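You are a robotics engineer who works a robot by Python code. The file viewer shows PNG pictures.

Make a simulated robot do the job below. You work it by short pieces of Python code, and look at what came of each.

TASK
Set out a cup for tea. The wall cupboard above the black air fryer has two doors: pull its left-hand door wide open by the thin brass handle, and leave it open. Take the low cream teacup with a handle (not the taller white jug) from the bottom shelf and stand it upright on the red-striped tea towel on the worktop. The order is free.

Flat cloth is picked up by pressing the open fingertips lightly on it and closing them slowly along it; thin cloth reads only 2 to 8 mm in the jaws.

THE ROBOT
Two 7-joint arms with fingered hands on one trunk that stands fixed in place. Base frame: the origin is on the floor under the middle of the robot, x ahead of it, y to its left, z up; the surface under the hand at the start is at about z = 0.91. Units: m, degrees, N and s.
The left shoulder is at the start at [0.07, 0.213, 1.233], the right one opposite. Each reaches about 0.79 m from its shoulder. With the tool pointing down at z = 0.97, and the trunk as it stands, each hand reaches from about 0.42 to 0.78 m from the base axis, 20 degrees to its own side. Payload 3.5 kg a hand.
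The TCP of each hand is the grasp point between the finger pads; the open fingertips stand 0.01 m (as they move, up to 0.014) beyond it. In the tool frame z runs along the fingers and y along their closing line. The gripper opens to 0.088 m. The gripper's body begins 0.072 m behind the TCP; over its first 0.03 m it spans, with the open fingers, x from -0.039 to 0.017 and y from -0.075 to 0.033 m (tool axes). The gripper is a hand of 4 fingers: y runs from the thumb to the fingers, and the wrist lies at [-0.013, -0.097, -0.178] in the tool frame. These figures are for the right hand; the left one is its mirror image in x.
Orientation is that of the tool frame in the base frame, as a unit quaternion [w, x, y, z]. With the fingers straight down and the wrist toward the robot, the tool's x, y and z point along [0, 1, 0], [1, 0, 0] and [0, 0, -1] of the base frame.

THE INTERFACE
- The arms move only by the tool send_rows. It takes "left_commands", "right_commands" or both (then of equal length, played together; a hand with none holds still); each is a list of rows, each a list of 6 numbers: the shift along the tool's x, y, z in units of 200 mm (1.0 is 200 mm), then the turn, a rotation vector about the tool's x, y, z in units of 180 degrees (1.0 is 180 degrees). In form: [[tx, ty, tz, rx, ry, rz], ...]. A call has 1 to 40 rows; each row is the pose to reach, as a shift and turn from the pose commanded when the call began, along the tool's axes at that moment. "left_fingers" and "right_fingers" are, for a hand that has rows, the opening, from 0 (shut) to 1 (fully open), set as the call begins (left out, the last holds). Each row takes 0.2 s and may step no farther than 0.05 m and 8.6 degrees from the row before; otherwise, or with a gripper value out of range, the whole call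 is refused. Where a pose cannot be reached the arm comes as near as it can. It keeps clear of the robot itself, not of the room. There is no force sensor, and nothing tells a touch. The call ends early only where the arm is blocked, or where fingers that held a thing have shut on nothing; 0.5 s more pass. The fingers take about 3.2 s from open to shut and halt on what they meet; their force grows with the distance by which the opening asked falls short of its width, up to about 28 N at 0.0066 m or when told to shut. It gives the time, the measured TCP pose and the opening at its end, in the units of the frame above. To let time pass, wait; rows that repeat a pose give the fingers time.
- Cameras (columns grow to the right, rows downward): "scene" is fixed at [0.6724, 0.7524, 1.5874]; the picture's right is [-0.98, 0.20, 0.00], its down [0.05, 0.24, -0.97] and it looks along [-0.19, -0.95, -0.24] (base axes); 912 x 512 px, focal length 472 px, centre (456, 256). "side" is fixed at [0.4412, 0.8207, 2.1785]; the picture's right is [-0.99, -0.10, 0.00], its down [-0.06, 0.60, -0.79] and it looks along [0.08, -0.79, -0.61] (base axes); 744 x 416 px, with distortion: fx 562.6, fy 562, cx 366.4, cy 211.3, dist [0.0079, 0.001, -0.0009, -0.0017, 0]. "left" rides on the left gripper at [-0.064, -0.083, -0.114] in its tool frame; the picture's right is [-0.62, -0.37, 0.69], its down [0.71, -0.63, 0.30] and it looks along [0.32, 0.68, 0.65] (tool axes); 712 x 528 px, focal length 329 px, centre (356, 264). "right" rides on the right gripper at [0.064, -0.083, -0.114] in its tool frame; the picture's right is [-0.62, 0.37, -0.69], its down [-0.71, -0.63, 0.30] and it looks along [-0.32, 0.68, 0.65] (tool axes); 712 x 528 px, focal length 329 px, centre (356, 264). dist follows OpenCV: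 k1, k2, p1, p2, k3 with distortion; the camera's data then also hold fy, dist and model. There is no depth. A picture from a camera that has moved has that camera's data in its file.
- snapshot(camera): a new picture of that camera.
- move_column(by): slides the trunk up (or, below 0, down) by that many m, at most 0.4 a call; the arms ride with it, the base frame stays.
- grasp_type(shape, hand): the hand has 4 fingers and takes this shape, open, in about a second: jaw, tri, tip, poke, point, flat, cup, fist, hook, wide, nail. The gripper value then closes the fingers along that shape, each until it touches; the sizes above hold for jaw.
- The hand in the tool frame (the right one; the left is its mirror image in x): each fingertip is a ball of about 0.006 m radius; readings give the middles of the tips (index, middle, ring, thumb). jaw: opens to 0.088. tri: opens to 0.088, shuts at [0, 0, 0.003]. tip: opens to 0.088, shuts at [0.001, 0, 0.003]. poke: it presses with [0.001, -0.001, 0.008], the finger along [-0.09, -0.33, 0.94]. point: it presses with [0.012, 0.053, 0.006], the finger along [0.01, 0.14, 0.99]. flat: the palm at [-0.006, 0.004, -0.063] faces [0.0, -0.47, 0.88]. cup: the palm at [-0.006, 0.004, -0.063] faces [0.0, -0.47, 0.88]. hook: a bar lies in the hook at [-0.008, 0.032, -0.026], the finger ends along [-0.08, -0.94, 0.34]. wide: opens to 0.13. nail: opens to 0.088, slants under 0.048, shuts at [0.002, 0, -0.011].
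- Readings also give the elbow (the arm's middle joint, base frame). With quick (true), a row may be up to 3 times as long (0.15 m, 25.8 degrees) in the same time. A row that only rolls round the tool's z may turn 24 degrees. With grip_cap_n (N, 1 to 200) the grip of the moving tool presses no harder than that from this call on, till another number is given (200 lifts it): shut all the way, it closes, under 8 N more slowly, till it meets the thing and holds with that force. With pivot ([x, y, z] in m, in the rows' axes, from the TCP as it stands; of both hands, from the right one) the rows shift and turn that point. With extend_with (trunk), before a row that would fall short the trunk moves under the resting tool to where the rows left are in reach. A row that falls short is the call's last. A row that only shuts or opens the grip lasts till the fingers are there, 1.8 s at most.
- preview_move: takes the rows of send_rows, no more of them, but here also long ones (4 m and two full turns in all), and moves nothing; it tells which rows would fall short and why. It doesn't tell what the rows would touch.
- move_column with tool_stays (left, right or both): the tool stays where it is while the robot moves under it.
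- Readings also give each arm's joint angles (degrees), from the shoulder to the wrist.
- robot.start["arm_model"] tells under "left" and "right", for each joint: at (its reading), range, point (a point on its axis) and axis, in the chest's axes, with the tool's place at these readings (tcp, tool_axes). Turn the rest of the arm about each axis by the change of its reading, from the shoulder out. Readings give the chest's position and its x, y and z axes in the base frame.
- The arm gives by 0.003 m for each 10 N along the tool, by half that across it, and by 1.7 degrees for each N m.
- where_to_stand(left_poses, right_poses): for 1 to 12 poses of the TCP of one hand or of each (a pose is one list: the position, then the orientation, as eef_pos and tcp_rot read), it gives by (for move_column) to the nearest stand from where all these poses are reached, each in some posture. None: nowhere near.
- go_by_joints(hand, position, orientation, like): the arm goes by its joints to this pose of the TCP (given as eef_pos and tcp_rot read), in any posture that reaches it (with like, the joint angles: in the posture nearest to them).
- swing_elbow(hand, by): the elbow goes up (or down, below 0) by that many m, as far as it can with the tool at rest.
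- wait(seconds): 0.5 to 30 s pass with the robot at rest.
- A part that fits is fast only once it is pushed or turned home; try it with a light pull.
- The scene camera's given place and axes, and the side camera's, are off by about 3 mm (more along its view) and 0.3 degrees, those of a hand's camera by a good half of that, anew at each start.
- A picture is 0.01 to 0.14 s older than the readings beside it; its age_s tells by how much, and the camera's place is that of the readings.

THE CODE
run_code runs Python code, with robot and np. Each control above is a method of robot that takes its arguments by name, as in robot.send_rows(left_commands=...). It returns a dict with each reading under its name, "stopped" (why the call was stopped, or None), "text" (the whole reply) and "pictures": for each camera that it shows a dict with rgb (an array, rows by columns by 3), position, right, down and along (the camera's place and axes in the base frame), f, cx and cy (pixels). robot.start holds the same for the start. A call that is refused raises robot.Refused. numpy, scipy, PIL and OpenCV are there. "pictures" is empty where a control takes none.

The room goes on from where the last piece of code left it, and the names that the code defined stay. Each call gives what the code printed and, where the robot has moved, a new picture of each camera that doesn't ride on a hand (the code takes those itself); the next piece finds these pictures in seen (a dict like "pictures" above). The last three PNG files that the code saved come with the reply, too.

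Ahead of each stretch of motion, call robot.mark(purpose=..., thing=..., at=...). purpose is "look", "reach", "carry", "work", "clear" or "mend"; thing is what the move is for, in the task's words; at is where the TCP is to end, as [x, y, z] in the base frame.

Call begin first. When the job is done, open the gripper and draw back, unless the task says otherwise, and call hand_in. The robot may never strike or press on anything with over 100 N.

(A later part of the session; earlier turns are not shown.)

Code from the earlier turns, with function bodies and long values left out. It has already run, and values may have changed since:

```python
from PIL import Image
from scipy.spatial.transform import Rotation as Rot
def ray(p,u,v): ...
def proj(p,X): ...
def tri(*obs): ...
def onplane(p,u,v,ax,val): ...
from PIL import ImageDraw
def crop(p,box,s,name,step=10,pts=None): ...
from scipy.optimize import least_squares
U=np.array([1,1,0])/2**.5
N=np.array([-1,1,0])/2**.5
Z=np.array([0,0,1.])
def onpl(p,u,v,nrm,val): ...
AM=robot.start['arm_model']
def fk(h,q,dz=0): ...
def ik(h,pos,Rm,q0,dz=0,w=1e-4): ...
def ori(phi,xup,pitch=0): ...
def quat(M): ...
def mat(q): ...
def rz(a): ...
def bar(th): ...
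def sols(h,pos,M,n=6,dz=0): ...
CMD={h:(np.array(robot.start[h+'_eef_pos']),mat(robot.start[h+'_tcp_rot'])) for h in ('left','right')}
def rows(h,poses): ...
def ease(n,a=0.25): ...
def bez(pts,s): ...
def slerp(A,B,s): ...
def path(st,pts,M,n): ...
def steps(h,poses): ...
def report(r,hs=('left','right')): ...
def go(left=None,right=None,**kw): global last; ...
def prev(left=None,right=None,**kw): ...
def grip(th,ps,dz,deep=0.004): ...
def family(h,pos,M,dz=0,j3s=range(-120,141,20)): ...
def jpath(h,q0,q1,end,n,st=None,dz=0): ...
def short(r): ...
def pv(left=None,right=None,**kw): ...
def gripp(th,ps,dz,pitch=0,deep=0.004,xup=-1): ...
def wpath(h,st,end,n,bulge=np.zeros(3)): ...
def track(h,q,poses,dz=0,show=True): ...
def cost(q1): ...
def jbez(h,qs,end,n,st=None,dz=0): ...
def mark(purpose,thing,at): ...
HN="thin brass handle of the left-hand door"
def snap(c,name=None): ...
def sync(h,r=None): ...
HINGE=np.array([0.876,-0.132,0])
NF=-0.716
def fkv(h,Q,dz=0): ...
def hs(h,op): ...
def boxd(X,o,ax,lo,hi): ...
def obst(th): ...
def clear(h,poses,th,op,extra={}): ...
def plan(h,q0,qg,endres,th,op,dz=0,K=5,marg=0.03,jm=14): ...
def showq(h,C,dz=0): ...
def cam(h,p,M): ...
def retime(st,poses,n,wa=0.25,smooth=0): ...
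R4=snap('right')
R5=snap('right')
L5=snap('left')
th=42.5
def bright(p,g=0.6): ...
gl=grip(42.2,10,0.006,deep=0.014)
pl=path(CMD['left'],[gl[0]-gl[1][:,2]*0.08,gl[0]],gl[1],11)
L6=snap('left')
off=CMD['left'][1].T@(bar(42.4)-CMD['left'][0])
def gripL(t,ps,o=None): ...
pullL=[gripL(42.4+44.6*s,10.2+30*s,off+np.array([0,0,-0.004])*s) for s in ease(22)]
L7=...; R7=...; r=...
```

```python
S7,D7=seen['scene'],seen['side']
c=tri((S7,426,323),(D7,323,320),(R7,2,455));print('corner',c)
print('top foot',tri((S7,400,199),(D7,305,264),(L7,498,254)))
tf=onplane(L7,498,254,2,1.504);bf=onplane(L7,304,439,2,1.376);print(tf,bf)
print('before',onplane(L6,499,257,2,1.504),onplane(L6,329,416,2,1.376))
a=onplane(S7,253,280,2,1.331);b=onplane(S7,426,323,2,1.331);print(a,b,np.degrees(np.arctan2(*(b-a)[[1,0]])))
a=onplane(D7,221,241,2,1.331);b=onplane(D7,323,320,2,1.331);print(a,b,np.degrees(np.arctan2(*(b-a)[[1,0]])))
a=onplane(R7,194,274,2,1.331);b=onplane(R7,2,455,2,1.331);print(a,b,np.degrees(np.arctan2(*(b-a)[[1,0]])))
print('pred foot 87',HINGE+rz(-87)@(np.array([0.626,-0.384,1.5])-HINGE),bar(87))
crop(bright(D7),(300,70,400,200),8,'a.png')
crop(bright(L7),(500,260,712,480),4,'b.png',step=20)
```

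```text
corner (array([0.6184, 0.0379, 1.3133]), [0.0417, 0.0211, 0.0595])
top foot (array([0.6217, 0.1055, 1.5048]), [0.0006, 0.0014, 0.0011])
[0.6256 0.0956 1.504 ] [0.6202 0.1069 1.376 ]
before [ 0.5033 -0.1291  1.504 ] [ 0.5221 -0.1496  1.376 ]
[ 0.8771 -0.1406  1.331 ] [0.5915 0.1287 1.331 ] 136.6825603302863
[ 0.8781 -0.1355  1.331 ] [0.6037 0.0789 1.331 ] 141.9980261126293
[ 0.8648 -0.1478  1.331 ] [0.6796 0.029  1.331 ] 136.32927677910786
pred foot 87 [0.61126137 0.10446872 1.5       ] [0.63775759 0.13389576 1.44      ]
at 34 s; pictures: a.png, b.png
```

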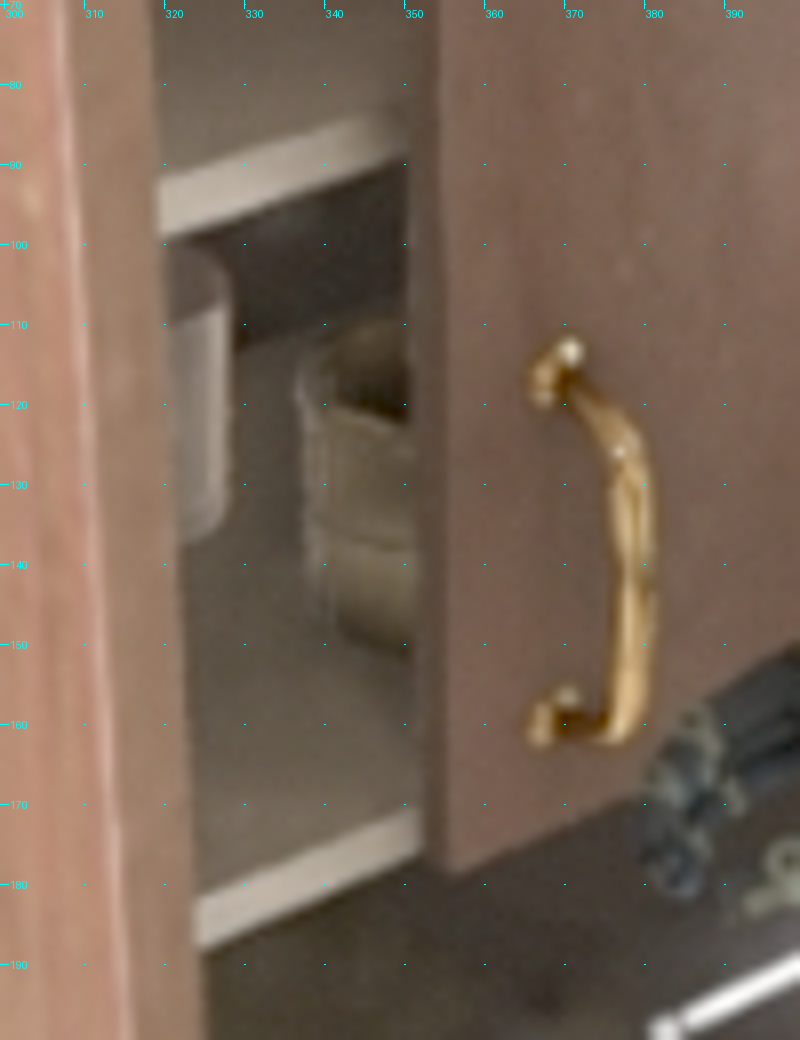

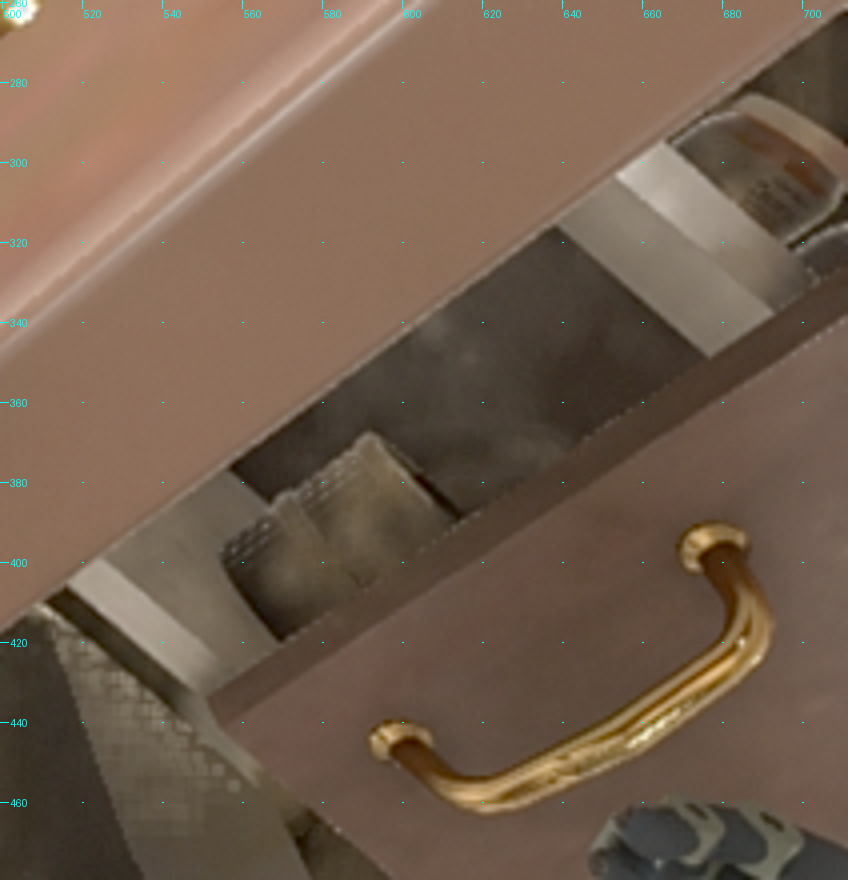

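```python
HINGE=np.array([0.877,-0.1365,0]);BAR0=np.array([0.600,-0.357,1.440])
pm=np.array(last['left_eef_pos']);Mm=CMD['left'][1]
off=Mm.T@(bar(88.5)-pm-np.array([0.002,-0.002,0.001]));print(off)
pullL=[gripL(88.5+4*s,41.7+2*s) for s in ease(6)]
print(steps('left',pullL));r=pv(left=pullL+[gripL(97,47),gripL(100,50)])
mark('work','left-hand door of the wall cupboard',pullL[-1][0])
r=go(left=pullL)
print(r['left_fingertips'])
R8=snap('right');L8=snap('left')
```

```text
[ 0.0056      0.01031648 -0.02907146]
(np.float64(0.009), np.float64(0.4))
    ['every row is in reach']
stopped None clock 35.5 chest [0.0035, -0.001, 1.2329]
left [0.6581, 0.1232, 1.4468] err [0.0015 0.0017 0.0012] [ 0.2  0.1 -0. ] w 0.0001 q [124.4, 34.6, 57.5, 54.3, -18.8, -40.4, 38.6] elbow [0.2909, 0.3603, 1.366]
right [0.5026, -0.279, 1.4391] err [ 0.0015 -0.0008  0.0002] [ 0.3 -0.4 -0.1] w 0.0268 q [151.0, 63.0, 88.2, 106.9, 78.3, 5.7, 26.1] elbow [0.1481, -0.4601, 1.3735]
[[-0.0047, 0.0044, 0.002], [0.0093, -0.0038, -0.0009], [0.0234, 0.0015, -0.0017], [0.0014, 0.0141, -0.0026]]
at 35 s; pictures: scene, side, right.png, left.png
```

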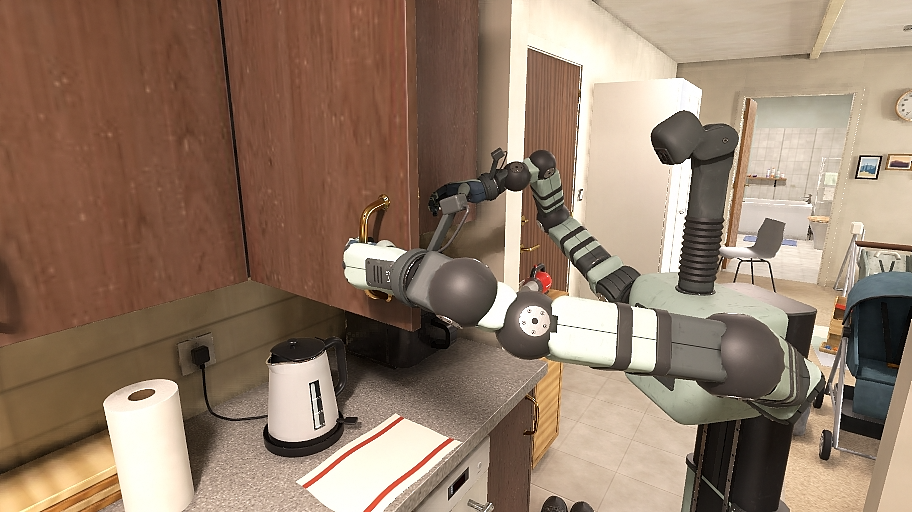

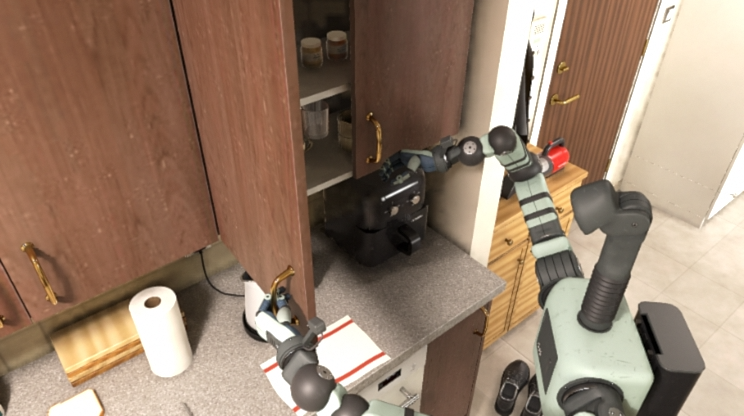

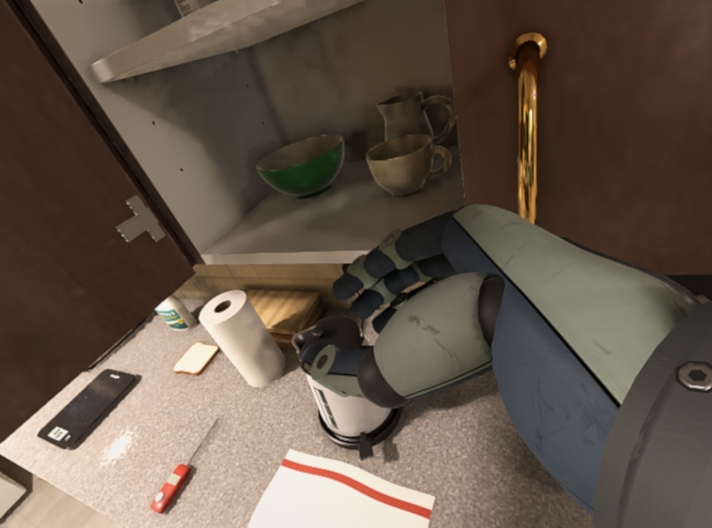

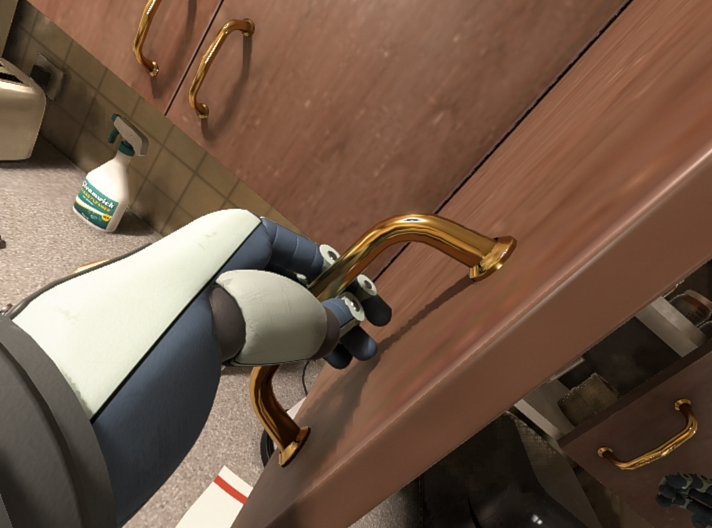

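```python
p0,M0=CMD['left']
rel=[(p0+(M0[:,1]*0.007-M0[:,2]*0.005)*s,M0) for s in (0,0.1,0.3,0.5,0.7,0.85,1)]
endL=np.array([0.52,0.28,1.446])
st=rel[-1]
out=[(bez([st[0],st[0]-M0[:,2]*0.07+M0[:,1]*0.008,st[0]-M0[:,2]*0.15+M0[:,1]*0.005,endL],s),M0) for s in ease(15)]
print(steps('left',rel+out),[clear('left',[x],92.5,0.02)['handle'][0] for x in rel+out],[clear('left',[x],92.5,0.02)['door'][0] for x in rel+out])
print([(x[1].T@(bar(92.7)-x[0]))[1:].round(3).tolist() for x in out[:7]])
r=pv(left=rel+out)
if 'every row' in r['text']:
    mark('clear',HN,endL)
    r=go(left=rel+out,left_fingers=0.33)
    R9=snap('right');L9=snap('left')
```

```text
(np.float64(0.029), np.float64(0.0)) [-0.006, -0.007, -0.009, -0.01, -0.012, -0.012, -0.012, -0.014, -0.012, -0.004, 0.008, 0.022, 0.036, 0.05, 0.064, 0.078, 0.094, 0.111, 0.131, 0.148, 0.16, 0.164] [-0.01, -0.009, -0.007, -0.006, -0.004, -0.003, -0.002, 0.0, 0.006, 0.016, 0.029, 0.042, 0.052, 0.063, 0.074, 0.084, 0.096, 0.102, 0.11, 0.119, 0.127, 0.13]
[[0.004, -0.022], [0.003, -0.015], [0.002, -0.002], [0.002, 0.015], [0.003, 0.034], [0.007, 0.051], [0.014, 0.068]]
    ['every row is in reach']
stopped None clock 42.4 chest [0.0037, -0.0003, 1.232]
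left [0.5208, 0.2819, 1.4456] err [ 0.0008  0.0019 -0.0004] [ 0.2  0.1 -0. ] w 0.029 q [154.1, 65.1, 37.3, 80.4, -13.8, -50.7, 33.0] elbow [0.1485, 0.4739, 1.3448]
right [0.5011, -0.2779, 1.4379] err [ 0.      0.0003 -0.001 ] [ 0.3 -0.4 -0.1] w 0.0268 q [150.9, 63.0, 88.1, 106.8, 78.1, 5.8, 26.0] elbow [0.1498, -0.4651, 1.3714]
at 42 s; pictures: scene, side, right.png, left.png
```

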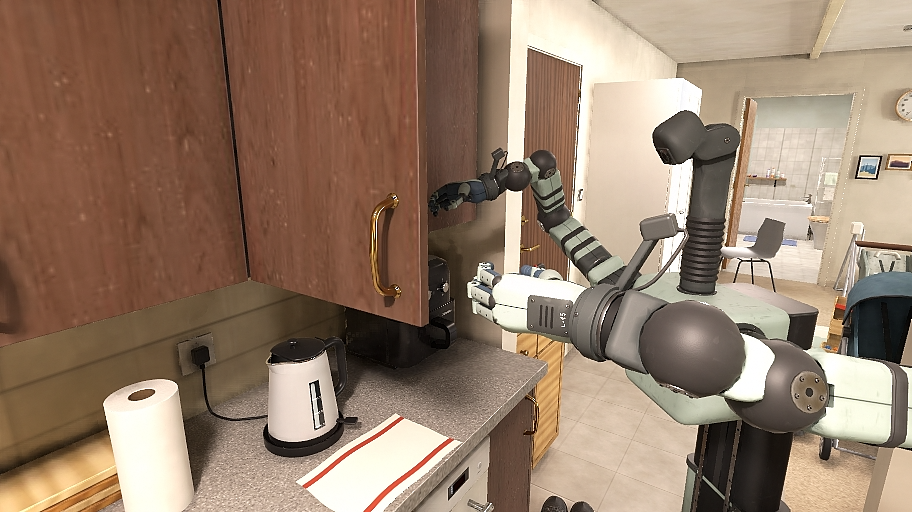

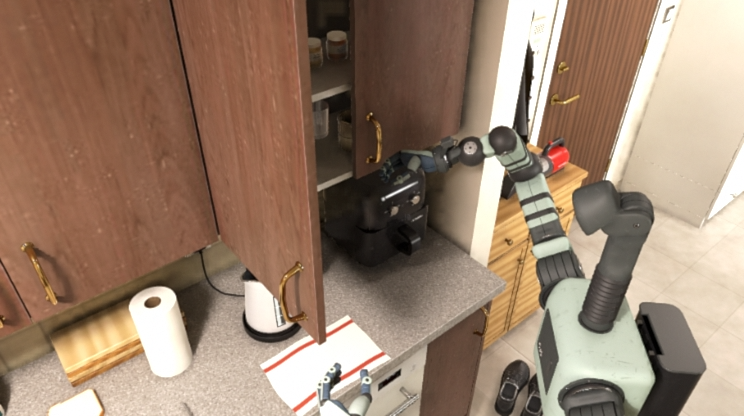

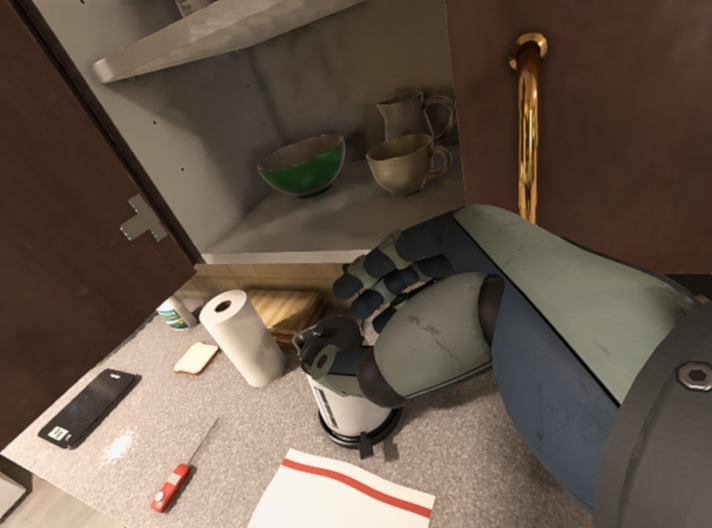

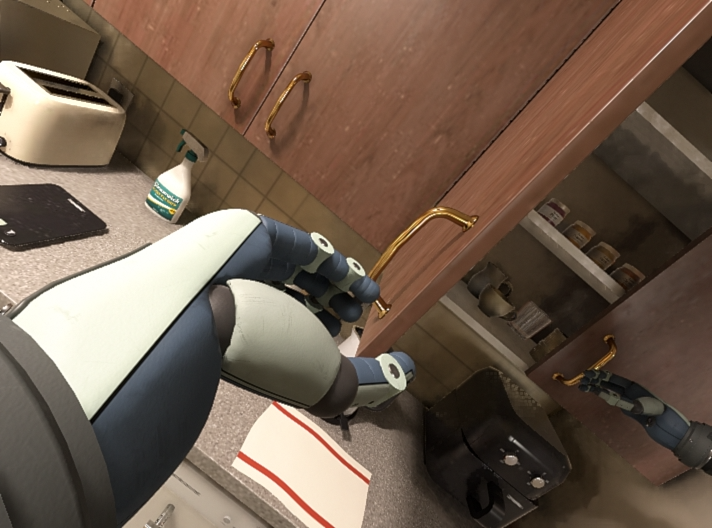

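```python
S9,D9=seen['scene'],seen['side']
tf=tri((S9,393,200),(D9,299,267),(L9,472,222));print(tf,225-np.degrees(np.arctan2(*(tf[0]-HINGE)[[1,0]])))
def avg(c,n=6):
    ps=[robot.snapshot(camera=c)['pictures'][c] for i in range(n)]
    return {**ps[-1],'rgb':np.mean([p['rgb'] for p in ps],0).astype(np.uint8)}
L9=avg('left');R9=avg('right')
crop(bright(L9),(440,245,570,375),8,'a.png')
crop(bright(R9),(350,85,470,205),8,'b.png')
crop(bright(R9),(70,0,480,290),3,'c.png',step=20)
```

```text
(array([0.6308, 0.1125, 1.5047]), [0.0006, 0.0021, 0.0023]) 90.3239629906945
at 42 s; pictures: a.png, b.png, c.png
```

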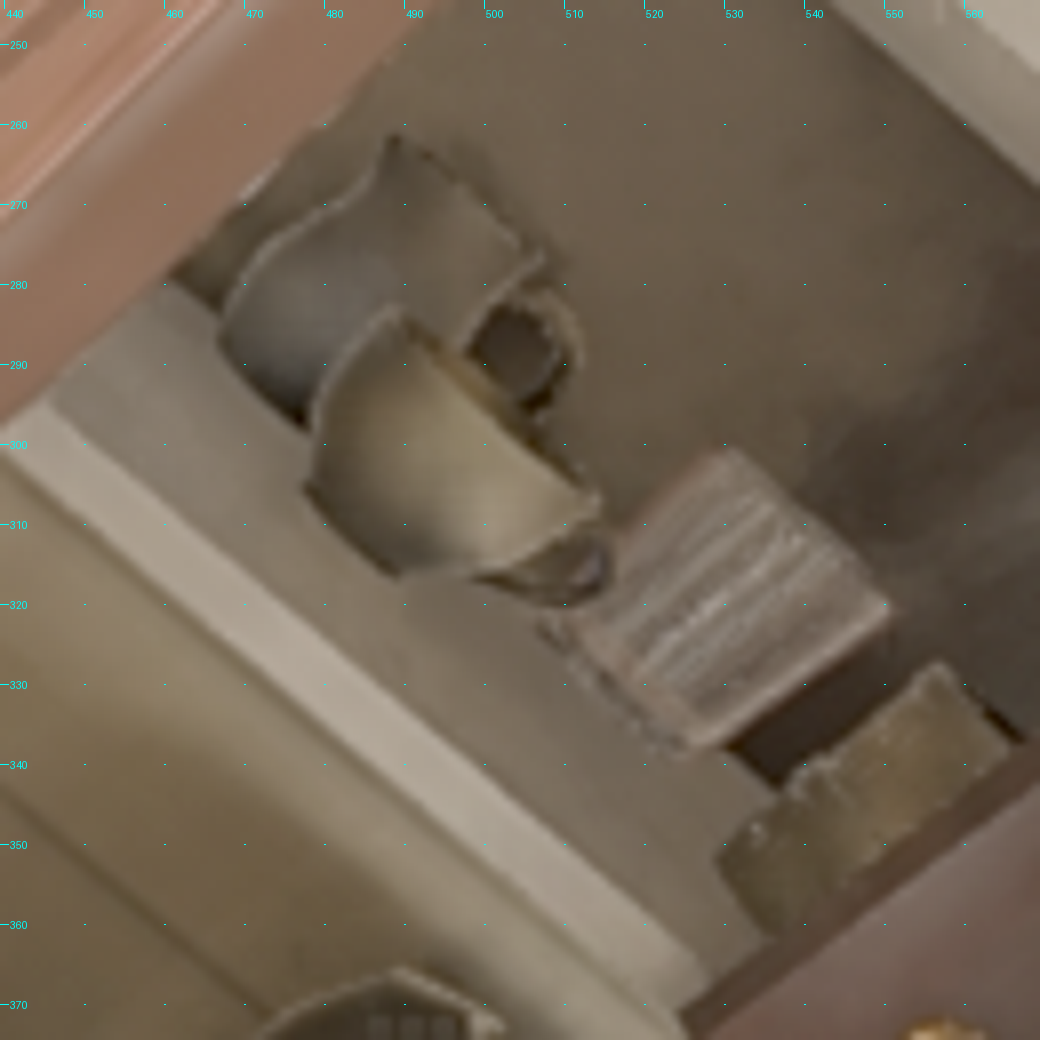

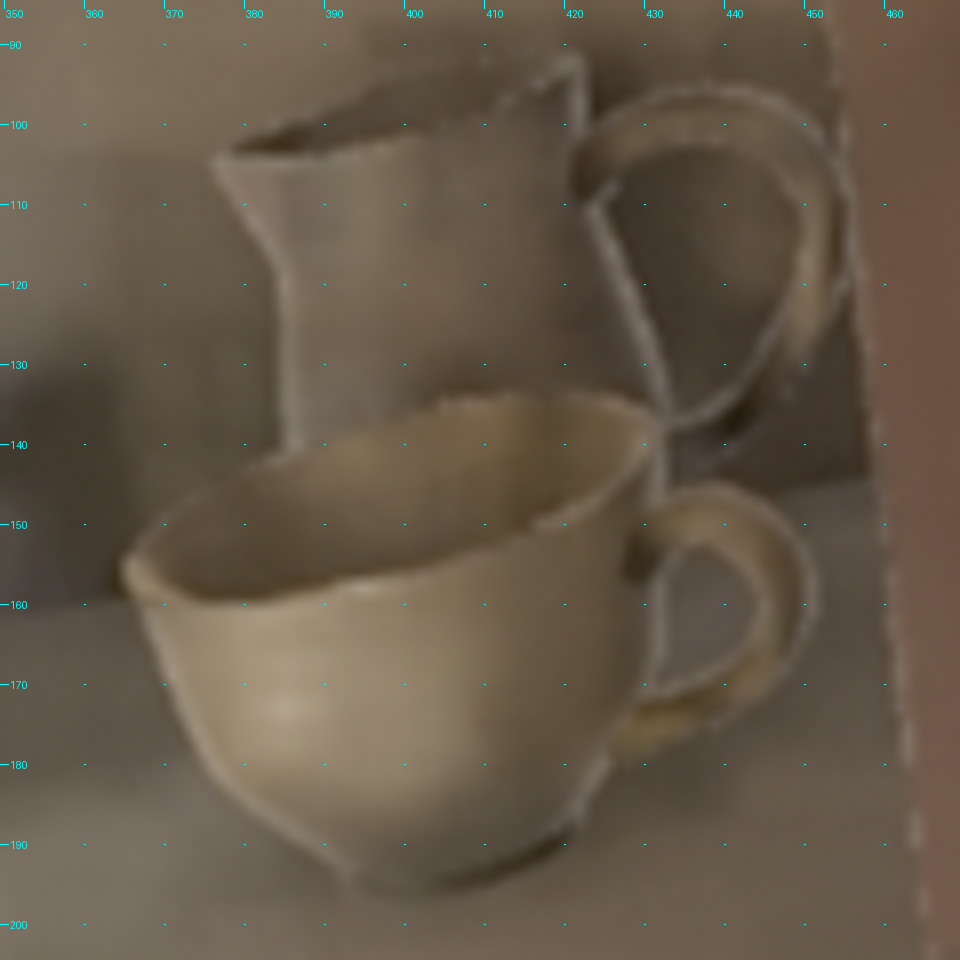

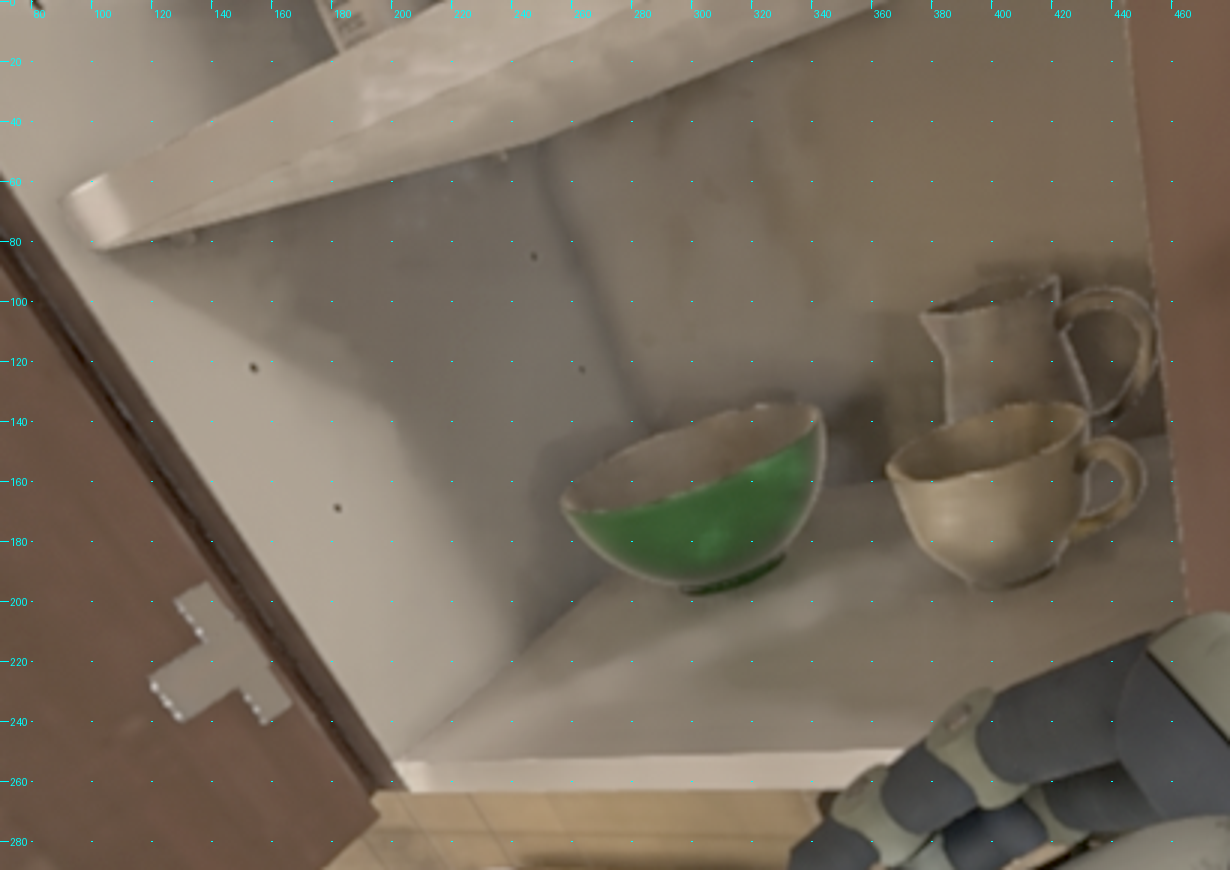

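```python
print('rim c',tri((R9,398.5,146.5),(L9,501.5,295)))
print('foot c',tri((R9,406.5,189.5),(L9,484,310.5)))
print('handle outer',tri((R9,451,158),(L9,512,319.5)))
print('jug rim',tri((R9,400,98),(L9,498,269.5)))
print('glass',tri((L9,540,310),(seen['side'],316,105)))
def fitline(obs,x0):
    def f(x):
        out=[]
        for p,u,v in obs:
            o,d=ray(p,u,v);nn=np.cross(d,U);nn/=np.linalg.norm(nn);out.append((N*x[0]+Z*x[1]-o)@nn)
        return out
    s=least_squares(f,x0);return s.x.round(4),s.fun.round(4)
print('shelf top edge',fitline([(R9,210,252.5),(R9,360,249.3),(L9,446,295),(L9,527,365),(D7,324,182),(D7,351,171)],[-.74,1.35]))
print('upper shelf low edge',fitline([(R9,105,81),(R9,280,3),(L9,523,223),(L9,612,303),(D7,320,99),(D7,349,89)],[-.74,1.55]))
rimpts=[(365,156),(372,148),(386,140.5),(400,135.5),(416,133.3),(428,135),(431.5,139),(425,146.5),(410,153.5),(395,157.5),(378,160),(369,159.5)]
for zr in (1.405,1.41,1.415,1.42):
    X=np.array([onplane(R9,u,v,2,zr) for u,v in rimpts])
    s=least_squares(lambda c:np.hypot(X[:,0]-c[0],X[:,1]-c[1])-c[2],[.78,-.37,.045]);print(zr,s.x.round(4),np.abs(s.fun).max().round(4),np.linalg.norm(X[0]-X[6]).round(4))
print('foot',onplane(R9,392,193.5,2,1.35),onplane(R9,421,186.5,2,1.35),onplane(R9,408,195.5,2,1.35))
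print('bowl foot',onplane(R9,296,195,2,1.35),onplane(R9,331,185,2,1.35))
for zr in (1.40,1.41): print(onplane(R9,257,167,2,zr),onplane(R9,343,137,2,zr))
```

```text
rim c (array([ 0.7797, -0.4668,  1.4098]), [0.0031, 0.0031])
foot c (array([ 0.7798, -0.4654,  1.3491]), [0.0028, 0.0028])
handle outer (array([ 0.7316, -0.5112,  1.3823]), [0.006, 0.006])
jug rim (array([ 0.8643, -0.5279,  1.4468]), [0.0046, 0.0046])
glass (array([ 0.7383, -0.6388,  1.4336]), [0.0007, 0.0007])
shelf top edge (array([-0.751 ,  1.3414]), array([-0.0027, -0.0005, -0.0011,  0.0017,  0.0003,  0.0023]))
upper shelf low edge (array([-0.7618,  1.5712]), array([-0.0106, -0.0096,  0.009 ,  0.013 , -0.0012, -0.0011]))
1.405 [ 0.8075 -0.4794  0.047 ] 0.0026 0.0929
1.41 [ 0.7922 -0.4717  0.0453] 0.0025 0.0897
1.415 [ 0.7769 -0.4641  0.0436] 0.0024 0.0862
1.42 [ 0.7616 -0.4565  0.0419] 0.0023 0.0829
foot [ 0.7926 -0.4476  1.35  ] [ 0.7734 -0.4844  1.35  ] [ 0.7654 -0.458   1.35  ]
bowl foot [ 0.9528 -0.3392  1.35  ] [ 0.9272 -0.3991  1.35  ]
[ 1.0385 -0.3024  1.4   ] [ 0.9981 -0.4683  1.4   ]
[ 0.9927 -0.3001  1.41  ] [ 0.9551 -0.4543  1.41  ]
at 42 s; pictures: none, as the robot has not moved
```

```python
CUP=np.array([0.780,-0.466,1.350]);ZR=1.412;RR=0.0435
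rg=np.array(AM['right']['range'])
ob=obst(90);ob['shelf']=(np.zeros(3),[U,N,Z],[-.28,-1.1,1.56],[.53,-0.745,1.59])
def spheres(q,dz,op):
    p,M,pts=fk('right',q,dz);s=hs('right',op)
    X=np.vstack([p+s[:,:3]@M.T,pts[4],(pts[4]+pts[3])/2]);return p,M,X,np.r_[s[:,3],.042,.045]
def clr(X,r): return {k:round(float((boxd(X,*b)-r).min()),3) for k,b in ob.items()}
def solve(kind,q0,dz,marg=0.012):
    def f(q):
        p,M,X,r=spheres(q,dz,0.02 if kind=='rim' else 0.06)
        res=[np.minimum(0,boxd(X,*b)-r-marg)*100 for b in ob.values()]
        d=CUP-p;d[2]=0;rr=np.linalg.norm(d)
        if kind=='rim':
            nin=d/rr*np.cos(.17)+Z*np.sin(.17)
            res+=[[(rr-0.040)*200,(p[2]-1.399)*200],M[:,1]-nin,[M[2,0]*rollw]]
        else: res+=[d*30,[(p[2]-1.392)*200,M[2,1]*3]]
        return np.concatenate(res+[1e-4*(q-q0)])
    lo=rg[:,0]+5;lo[3]=14
    s=least_squares(f,q0,bounds=(lo,rg[:,1]-5),max_nfev=150);q=s.x
    p,M,X,r=spheres(q,dz,0.02);d=CUP-p;d[2]=0;nin=d/np.linalg.norm(d)*np.cos(.17)+Z*np.sin(.17)
    print(kind,dz,q.round(),p.round(3),'mis',round(np.degrees(np.arccos(M[:,1]@nin))),'gam',round(np.degrees(np.arctan2(d[1],d[0]))),'short',np.linalg.norm(d).round(3),'\n   x',M[:,0].round(2),'y',M[:,1].round(2),'z',M[:,2].round(2),'wrist',X[9].round(3),clr(X,r))
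    return q
for j4 in (2,8,14,20,30): print(j4,np.linalg.norm(np.subtract(*fk('right',[120,0,0,j4,20,0,0])[2][[5,1]])).round(4))
for dz in (0,0.04):
    for rollw in (0,1): solve('rim',np.array([125,15,40,25,30,-40,-40.]),dz)
    solve('body',np.array([125,15,40,25,30,-20,-130.]),dz)
    solve('body',np.array([125,15,40,25,30,-20,50.]),dz)
```

```text
2 0.586
8 0.5877
14 0.5878
20 0.5863
30 0.5802
code30:22: RuntimeWarning: invalid value encountered in arccos
  print(kind,dz,q.round(),p.round(3),'mis',round(np.degrees(np.arccos(M[:,1]@nin))),'gam',round(np.degrees(np.arctan2(d[1],d[0]))),'short',np.linalg.norm(d).round(3),'\n   x',M[:,0].round(2),'y',M[:,1].round(2),'z',M[:,2].round(2),'wrist',X[9].round(3),clr(X,r))
Traceback (most recent call last):
  File "code30", line 26, in <module>
    for rollw in (0,1): solve('rim',np.array([125,15,40,25,30,-40,-40.]),dz)
                        ~~~~~^^^^^^^^^^^^^^^^^^^^^^^^^^^^^^^^^^^^^^^^^^^^^^^
  File "code30", line 22, in solve
    print(kind,dz,q.round(),p.round(3),'mis',round(np.degrees(np.arccos(M[:,1]@nin))),'gam',round(np.degrees(np.arctan2(d[1],d[0]))),'short',np.linalg.norm(d).round(3),'\n   x',M[:,0].round(2),'y',M[:,1].round(2),'z',M[:,2].round(2),'wrist',X[9].round(3),clr(X,r))
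                                             ~~~~~^^^^^^^^^^^^^^^^^^^^^^^^^^^^^^^^^^^
ValueError: cannot convert float NaN to integer
at 42 s; pictures: none, as the robot has not moved
```

```python
def solve(kind,q0,dz,marg=0.012):
    def f(q):
        p,M,X,r=spheres(q,dz,0.02 if kind=='rim' else 0.06)
        res=[np.minimum(0,boxd(X,*b)-r-marg)*100 for b in ob.values()]
        d=CUP-p;d[2]=0;rr=np.linalg.norm(d)
        if kind=='rim':
            nin=d/rr*np.cos(.17)+Z*np.sin(.17)
            res+=[[(rr-0.040)*200,(p[2]-1.399)*200],M[:,1]-nin,[M[2,0]*rollw]]
        else: res+=[d*30,[(p[2]-1.392)*200,M[2,1]*3]]
        return np.concatenate(res+[1e-4*(q-q0)])
    lo=rg[:,0]+5;lo[3]=20
    s=least_squares(f,q0,bounds=(lo,rg[:,1]-5),max_nfev=150);q=s.x
    p,M,X,r=spheres(q,dz,0.02);d=CUP-p;d[2]=0;nin=d/np.linalg.norm(d)*np.cos(.17)+Z*np.sin(.17)
    print(kind,dz,q.round(),p.round(3),'mis',round(np.degrees(np.arccos(min(1,M[:,1]@nin)))),'gam',round(np.degrees(np.arctan2(d[1],d[0]))),'short',np.linalg.norm(d).round(3),'\n   x',M[:,0].round(2),'y',M[:,1].round(2),'z',M[:,2].round(2),'wrist',X[9].round(3),clr(X,r))
    return q
for dz in (0,0.04):
    for rollw in (0,1): solve('rim',np.array([125,15,40,25,30,-40,-40.]),dz)
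    solve('body',np.array([125,15,40,25,30,-20,-130.]),dz)
    solve('body',np.array([125,15,40,25,30,-20,50.]),dz)
```

```text
rim 0 [124.  15.  24.  22.  36. -10.  35.] [ 0.773 -0.427  1.399] mis 0 gam -79 short 0.04 
   x [0.37 0.23 0.9 ] y [ 0.18 -0.97  0.17] z [ 0.91  0.1  -0.4 ] wrist [ 0.588 -0.353  1.443] {'door': 0.234, 'handle': 0.39, 'rdoor': 0.012, 'rhandle': 0.038, 'neigh': 0.24, 'floor': 0.024, 'shelf': 0.041}
rim 0 [124.   7. -36.  20.  -0. -35.  29.] [ 0.748 -0.442  1.399] mis 28 gam -38 short 0.04 
   x [0.58 0.81 0.05] y [ 0.63 -0.49  0.61] z [ 0.52 -0.32 -0.79] wrist [ 0.588 -0.348  1.481] {'door': 0.211, 'handle': 0.385, 'rdoor': 0.012, 'rhandle': 0.042, 'neigh': 0.219, 'floor': 0.029, 'shelf': 0.06}
body 0 [123.  10. -23.  20.  -0. -28. -61.] [ 0.758 -0.452  1.392] mis 59 gam -33 short 0.026 
   x [-0.12  0.32 -0.94] y [0.89 0.44 0.04] z [ 0.43 -0.84 -0.34] wrist [ 0.596 -0.35   1.461] {'door': 0.245, 'handle': 0.408, 'rdoor': 0.024, 'rhandle': 0.041, 'neigh': 0.24, 'floor': 0.01, 'shelf': 0.075}
body 0 [116.   7. -48.  20.   0. -29. 120.] [ 0.779 -0.466  1.392] mis 55 gam -38 short 0.001 
   x [0.25 0.01 0.97] y [-0.04 -1.    0.02] z [ 0.97 -0.04 -0.25] wrist [ 0.608 -0.361  1.423] {'door': 0.253, 'handle': 0.409, 'rdoor': 0.012, 'rhandle': 0.036, 'neigh': 0.257, 'floor': 0.011, 'shelf': 0.041}
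rim 0.04 [123.  12.   1.  24.  26. -20. -76.] [ 0.741 -0.476  1.399] mis 0 gam 14 short 0.04 
   x [ 0.03  0.49 -0.87] y [0.95 0.25 0.17] z [ 0.3  -0.84 -0.46] wrist [ 0.595 -0.357  1.476] {'door': 0.272, 'handle': 0.392, 'rdoor': 0.012, 'rhandle': 0.04, 'neigh': 0.265, 'floor': 0.018, 'shelf': 0.061}
rim 0.04 [122.   9. -32.  20.  -0. -38.  26.] [ 0.748 -0.442  1.399] mis 21 gam -36 short 0.04 
   x [0.58 0.82 0.03] y [ 0.69 -0.51  0.52] z [ 0.44 -0.27 -0.85] wrist [ 0.595 -0.355  1.5  ] {'door': 0.212, 'handle': 0.389, 'rdoor': 0.012, 'rhandle': 0.039, 'neigh': 0.22, 'floor': 0.031, 'shelf': 0.043}
body 0.04 [121.  12. -18.  20.  -0. -29. -63.] [ 0.764 -0.456  1.392] mis 59 gam -31 short 0.019 
   x [-0.17  0.38 -0.91] y [0.89 0.46 0.03] z [ 0.43 -0.8  -0.41] wrist [ 0.603 -0.363  1.475] {'door': 0.249, 'handle': 0.419, 'rdoor': 0.012, 'rhandle': 0.029, 'neigh': 0.24, 'floor': 0.011, 'shelf': 0.063}
body 0.04 [116.  11.  -7.  20.  28. -19.  78.] [ 0.78  -0.466  1.392] mis 36 gam -57 short 0.0 
   x [ 0.29 -0.01  0.96] y [-0.03 -1.    0.  ] z [ 0.96 -0.03 -0.29] wrist [ 0.609 -0.363  1.431] {'door': 0.252, 'handle': 0.39, 'rdoor': 0.012, 'rhandle': 0.046, 'neigh': 0.256, 'floor': 0.012, 'shelf': 0.036}
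at 42 s; pictures: none, as the robot has not moved
```

```python
def solve2(q0,dz,roll,marg,j4=24):
    def f(q):
        p,M,X,r=spheres(q,dz,0.02)
        res=[np.minimum(0,boxd(X,*b)-r-marg)*100 for b in ob.values()]
        d=CUP-p;d[2]=0;rr=np.linalg.norm(d);nin=d/rr*np.cos(.13)+Z*np.sin(.13)
        res+=[[(rr-0.041)*200,(p[2]-1.397)*200],M[:,1]-nin,[(M[2,0]-np.sin(np.radians(roll)))*5]]
        return np.concatenate(res+[3e-4*(q-q0)])
    lo=rg[:,0]+5;lo[3]=j4
    q=least_squares(f,q0,bounds=(lo,rg[:,1]-5),max_nfev=150).x
    p,M,X,r=spheres(q,dz,0.02);d=CUP-p;d[2]=0;nin=d/np.linalg.norm(d)*np.cos(.13)+Z*np.sin(.13)
    print(dz,roll,q.round(),p.round(3),'mis',round(np.degrees(np.arccos(min(1,M[:,1]@nin)))),'gam',round(np.degrees(np.arctan2(d[1],d[0]))),'\n   x',M[:,0].round(2),'y',M[:,1].round(2),'z',M[:,2].round(2),'wrist',X[9].round(3),clr(X,r))
    return q
for dz in (0,0.04):
    for roll in (0,15,25): solve2(np.array([125,15,50,28,40,-30,-10.]),dz,roll,0.022)
for u,v in [(445,10),(453.5,85),(465,200)]:
    for n in (NF,NF-0.018):
        X=onpl(R9,u,v,N,n);print(n,round(X@U,4),X.round(3))
def drawhand(p,h,pose,name,box,s=3,op=0.02):
    im=Image.fromarray(p['rgb']).crop(box).resize(((box[2]-box[0])*s,(box[3]-box[1])*s),Image.BICUBIC);d=ImageDraw.Draw(im)
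    for x in hs(h,op):
        X=pose[0]+pose[1]@x[:3];u,v=proj(p,X)[0];r=x[3]*p['f']/((X-p['position'])@p['along'])*s
        u=(u-box[0]+.5)*s;v=(v-box[1]+.5)*s;d.ellipse([u-r,v-r,u+r,v+r],outline='lime')
    im.save(name)
drawhand(S9,'left',CMD['left'],'a.png',(450,190,850,440))
drawhand(D9,'right',CMD['right'],'b.png',(370,110,560,210),6)
```

```text
0 0 [124.   4. -42.  24.   0. -33.  33.] [ 0.748 -0.44   1.397] mis 32 gam -39 
   x [0.62 0.79 0.  ] y [ 0.61 -0.48  0.63] z [ 0.5  -0.39 -0.77] wrist [ 0.592 -0.335  1.473] {'door': 0.202, 'handle': 0.379, 'rdoor': 0.022, 'rhandle': 0.055, 'neigh': 0.21, 'floor': 0.026, 'shelf': 0.067}
0 15 [124.   4. -41.  24.   0. -33.  47.] [ 0.755 -0.434  1.397] mis 29 gam -52 
   x [0.64 0.72 0.27] y [ 0.48 -0.64  0.59] z [ 0.6  -0.25 -0.76] wrist [ 0.593 -0.336  1.471] {'door': 0.197, 'handle': 0.38, 'rdoor': 0.022, 'rhandle': 0.054, 'neigh': 0.205, 'floor': 0.027, 'shelf': 0.069}
0 25 [124.   5. -40.  24.   0. -33.  57.] [ 0.759 -0.431  1.397] mis 25 gam -60 
   x [0.63 0.65 0.43] y [ 0.4  -0.74  0.54] z [ 0.67 -0.17 -0.73] wrist [ 0.593 -0.337  1.468] {'door': 0.197, 'handle': 0.383, 'rdoor': 0.022, 'rhandle': 0.054, 'neigh': 0.204, 'floor': 0.028, 'shelf': 0.071}
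0.04 0 [122.   5. -38.  24.   0. -36.  31.] [ 0.748 -0.44   1.397] mis 26 gam -38 
   x [0.62 0.79 0.  ] y [ 0.66 -0.52  0.54] z [ 0.43 -0.34 -0.84] wrist [ 0.599 -0.341  1.493] {'door': 0.202, 'handle': 0.382, 'rdoor': 0.022, 'rhandle': 0.054, 'neigh': 0.209, 'floor': 0.028, 'shelf': 0.05}
0.04 15 [122.   6. -37.  24.   0. -36.  46.] [ 0.754 -0.434  1.397] mis 23 gam -51 
   x [0.66 0.7  0.26] y [ 0.53 -0.69  0.5 ] z [ 0.53 -0.19 -0.82] wrist [ 0.6   -0.342  1.491] {'door': 0.197, 'handle': 0.385, 'rdoor': 0.022, 'rhandle': 0.052, 'neigh': 0.203, 'floor': 0.029, 'shelf': 0.053}
0.04 25 [122.   6. -35.  24.   0. -36.  56.] [ 0.759 -0.431  1.397] mis 19 gam -59 
   x [0.67 0.61 0.43] y [ 0.44 -0.78  0.44] z [ 0.61 -0.11 -0.79] wrist [ 0.6   -0.344  1.489] {'door': 0.197, 'handle': 0.391, 'rdoor': 0.022, 'rhandle': 0.051, 'neigh': 0.203, 'floor': 0.03, 'shelf': 0.055}
-0.716 0.1209 [ 0.592 -0.421  1.54 ]
-0.734 0.1236 [ 0.606 -0.432  1.54 ]
-0.716 0.1206 [ 0.592 -0.421  1.498]
-0.734 0.1233 [ 0.606 -0.432  1.495]
-0.716 0.1211 [ 0.592 -0.421  1.412]
-0.734 0.1238 [ 0.607 -0.431  1.403]
at 42 s; pictures: a.png, b.png
```

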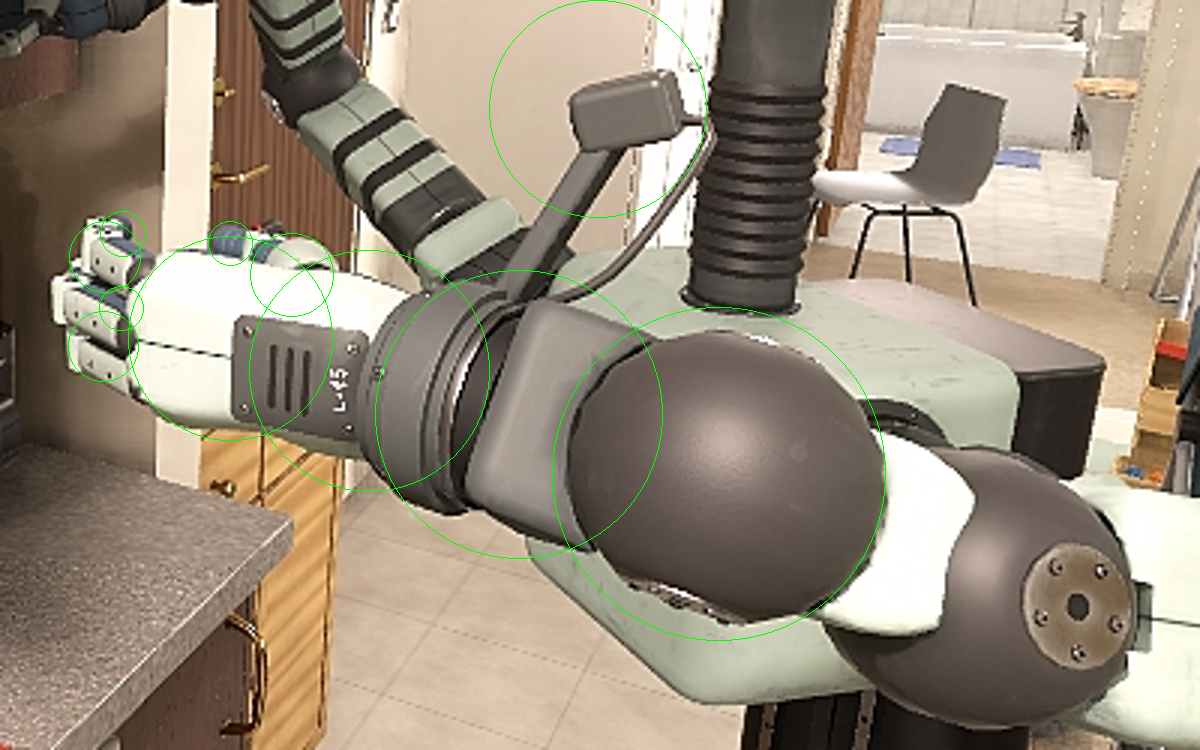

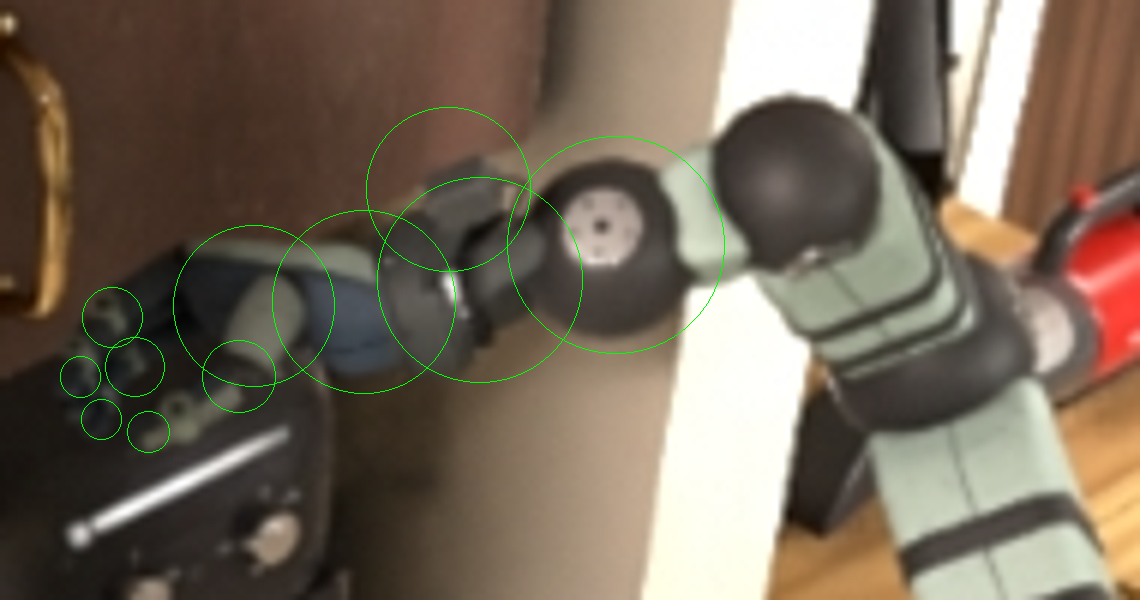

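```python
CN='low cream teacup'
mark('reach',CN,CMD['right'][0]+Z*0.04)
last=robot.move_column(by=0.04);sync('left');sync('right');report(last);print(last['trunk travel left (down, up)'])
DZ=0.04
qg=solve2(np.array([125,15,50,28,40,-30,-10.]),DZ,20,0.014,j4=30)
G=fk('right',qg,DZ)[:2]
G=(G[0],Rot.from_matrix(G[1]).as_matrix())
print('model err',fk('right',last['right_joint angles'],DZ)[0]-CMD['right'][0])
rin=CUP-G[0];rin[2]=0;rin/=np.linalg.norm(rin)
ax=np.array([np.cos(np.radians(-28)),np.sin(np.radians(-28)),0])
PRE=(G[0]-ax*0.065+Z*0.038,G[1])
reach=path(CMD['right'],[CMD['right'][0]+[0.09,-0.02,-0.01],PRE[0]-ax*0.06+[0,0.015,0.01],PRE[0]],PRE[1],18)
down=path(PRE,[G[0]-G[1][:,2]*0.035+Z*0.005,G[0]],G[1],8)
print(steps('right',reach),clear('right',reach+down,90,0.022,{'shelf':ob['shelf']}))
r=pv(right=reach+down)
_=track('right',last['right_joint angles'],(reach+down)[1::2],DZ)
R10=snap('right');L10=snap('left')
```

```text
stopped None clock 43.5 chest [0.0039, -0.0003, 1.2725]
left [0.5208, 0.2812, 1.4844] err [0. 0. 0.] [0. 0. 0.] w 0.029 q [153.8, 65.4, 38.0, 80.6, -12.9, -50.6, 32.3] elbow [0.1534, 0.4731, 1.3884]
right [0.5025, -0.2787, 1.4779] err [0. 0. 0.] [0. 0. 0.] w 0.0268 q [151.6, 63.1, 86.8, 107.0, 77.5, 5.7, 26.1] elbow [0.1488, -0.4634, 1.4111]
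[-0.836, 0.004]
Traceback (most recent call last):
  File "code33", line 6, in <module>
    qg=solve2(np.array([125,15,50,28,40,-30,-10.]),DZ,20,0.014,j4=30)
  File "code32", line 10, in solve2
    q=least_squares(f,q0,bounds=(lo,rg[:,1]-5),max_nfev=150).x
      ~~~~~~~~~~~~~^^^^^^^^^^^^^^^^^^^^^^^^^^^^^^^^^^^^^^^^^
ValueError: Initial guess is outside of provided bounds
at 44 s; pictures: scene, side
```

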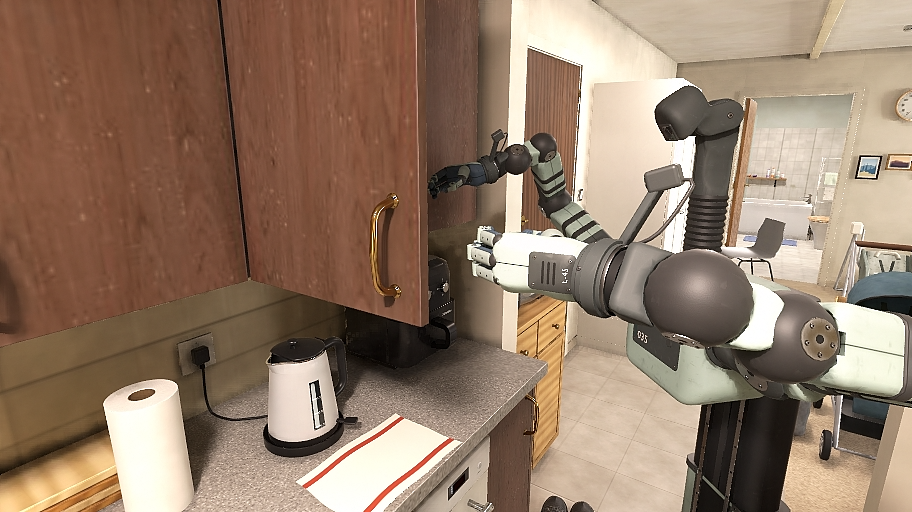

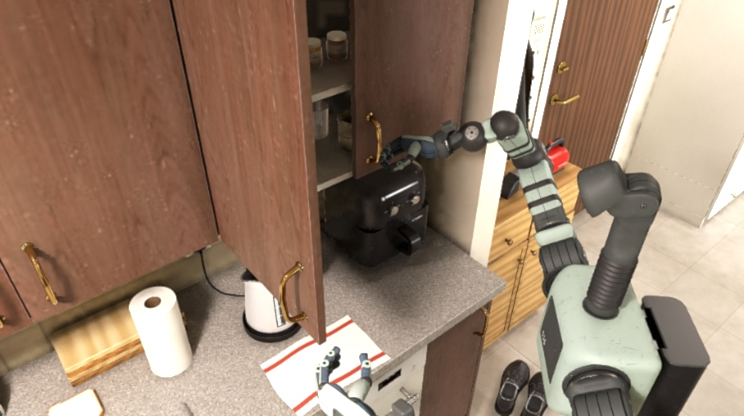

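```python
qg=solve2(np.array([125,15,50,35,40,-30,-10.]),DZ,20,0.014,j4=30)
G=fk('right',qg,DZ)[:2]
G=(G[0],Rot.from_matrix(G[1]).as_matrix())
print('model err',fk('right',last['right_joint angles'],DZ)[0]-CMD['right'][0])
rin=CUP-G[0];rin[2]=0;rin/=np.linalg.norm(rin)
ax=np.array([np.cos(np.radians(-28)),np.sin(np.radians(-28)),0])
PRE=(G[0]-ax*0.065+Z*0.038,G[1])
reach=path(CMD['right'],[CMD['right'][0]+[0.09,-0.02,-0.01],PRE[0]-ax*0.06+[0,0.015,0.01],PRE[0]],PRE[1],18)
down=path(PRE,[G[0]-G[1][:,2]*0.035+Z*0.005,G[0]],G[1],8)
print(steps('right',reach),clear('right',reach+down,90,0.022,{'shelf':ob['shelf']}))
r=pv(right=reach+down)
_=track('right',last['right_joint angles'],(reach+down)[1::2],DZ)
R10=snap('right');L10=snap('left')
```

```text
0.04 20 [125.   6. -33.  30.   0. -31.  47.] [ 0.755 -0.433  1.397] mis 21 gam -53 
   x [0.63 0.69 0.35] y [ 0.51 -0.71  0.48] z [ 0.58 -0.13 -0.8 ] wrist [ 0.594 -0.351  1.489] {'door': 0.205, 'handle': 0.39, 'rdoor': 0.014, 'rhandle': 0.044, 'neigh': 0.212, 'floor': 0.029, 'shelf': 0.054}
model err [-3.79414670e-03  5.21434678e-05  2.65780775e-05]
(np.float64(0.019), np.float64(3.9)) {'door': (0.205, 25), 'handle': (0.352, 12), 'rdoor': (0.005, 12), 'rhandle': (0.028, 11), 'neigh': (0.212, 25), 'floor': (0.028, 25), 'shelf': (0.038, 15)}
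    ['every row is in reach']
    [ 0.511 -0.281  1.477] [151, 61, 86, 104, 77, 7, 24] e 0.0 m 7 [ 0.15 -0.46  1.42]
    [ 0.536 -0.289  1.473] [149, 57, 83, 98, 76, 8, 18] e 0.0001 m 8 [ 0.17 -0.45  1.43]
    [ 0.57  -0.304  1.467] [148, 52, 79, 89, 75, 11, 10] e 0.0001 m 9 [ 0.18 -0.43  1.44]
    [ 0.6   -0.322  1.46 ] [146, 47, 75, 81, 74, 13, 2] e 0.0001 m 10 [ 0.2  -0.41  1.45]
    [ 0.627 -0.343  1.453] [144, 41, 71, 72, 71, 14, -6] e 0.0002 m 13 [ 0.22 -0.39  1.46]
    [ 0.653 -0.364  1.446] [141, 36, 67, 62, 68, 15, -13] e 0.0002 m 16 [ 0.24 -0.37  1.46]
    [ 0.677 -0.385  1.44 ] [138, 30, 62, 51, 65, 14, -21] e 0.0003 m 19 [ 0.26 -0.34  1.46]
    [ 0.692 -0.399  1.436] [135, 25, 59, 42, 63, 13, -26] e 0.0003 m 21 [ 0.27 -0.32  1.46]
    [ 0.698 -0.403  1.435] [134, 24, 58, 39, 62, 13, -28] e 0.0001 m 22 [ 0.28 -0.31  1.46]
    [ 0.71  -0.411  1.433] [131, 21, 56, 30, 59, 9, -31] e 0.0004 m 25 [ 0.29 -0.29  1.45]
    [ 0.731 -0.424  1.423] [126, 12, 29, 16, 49, -16, -18] e 0.0048 m 14 [ 0.32 -0.26  1.42]
    [ 0.748 -0.431  1.407] [121, 10, 6, 14, 35, -30, 2] e 0.0034 m 12 [ 0.33 -0.26  1.4 ]
    [ 0.755 -0.433  1.397] [119, 10, -2, 13, 29, -33, 11] e 0.0012 m 11 [ 0.34 -0.27  1.39]
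at 44 s; pictures: scene, side, right.png, left.png
```

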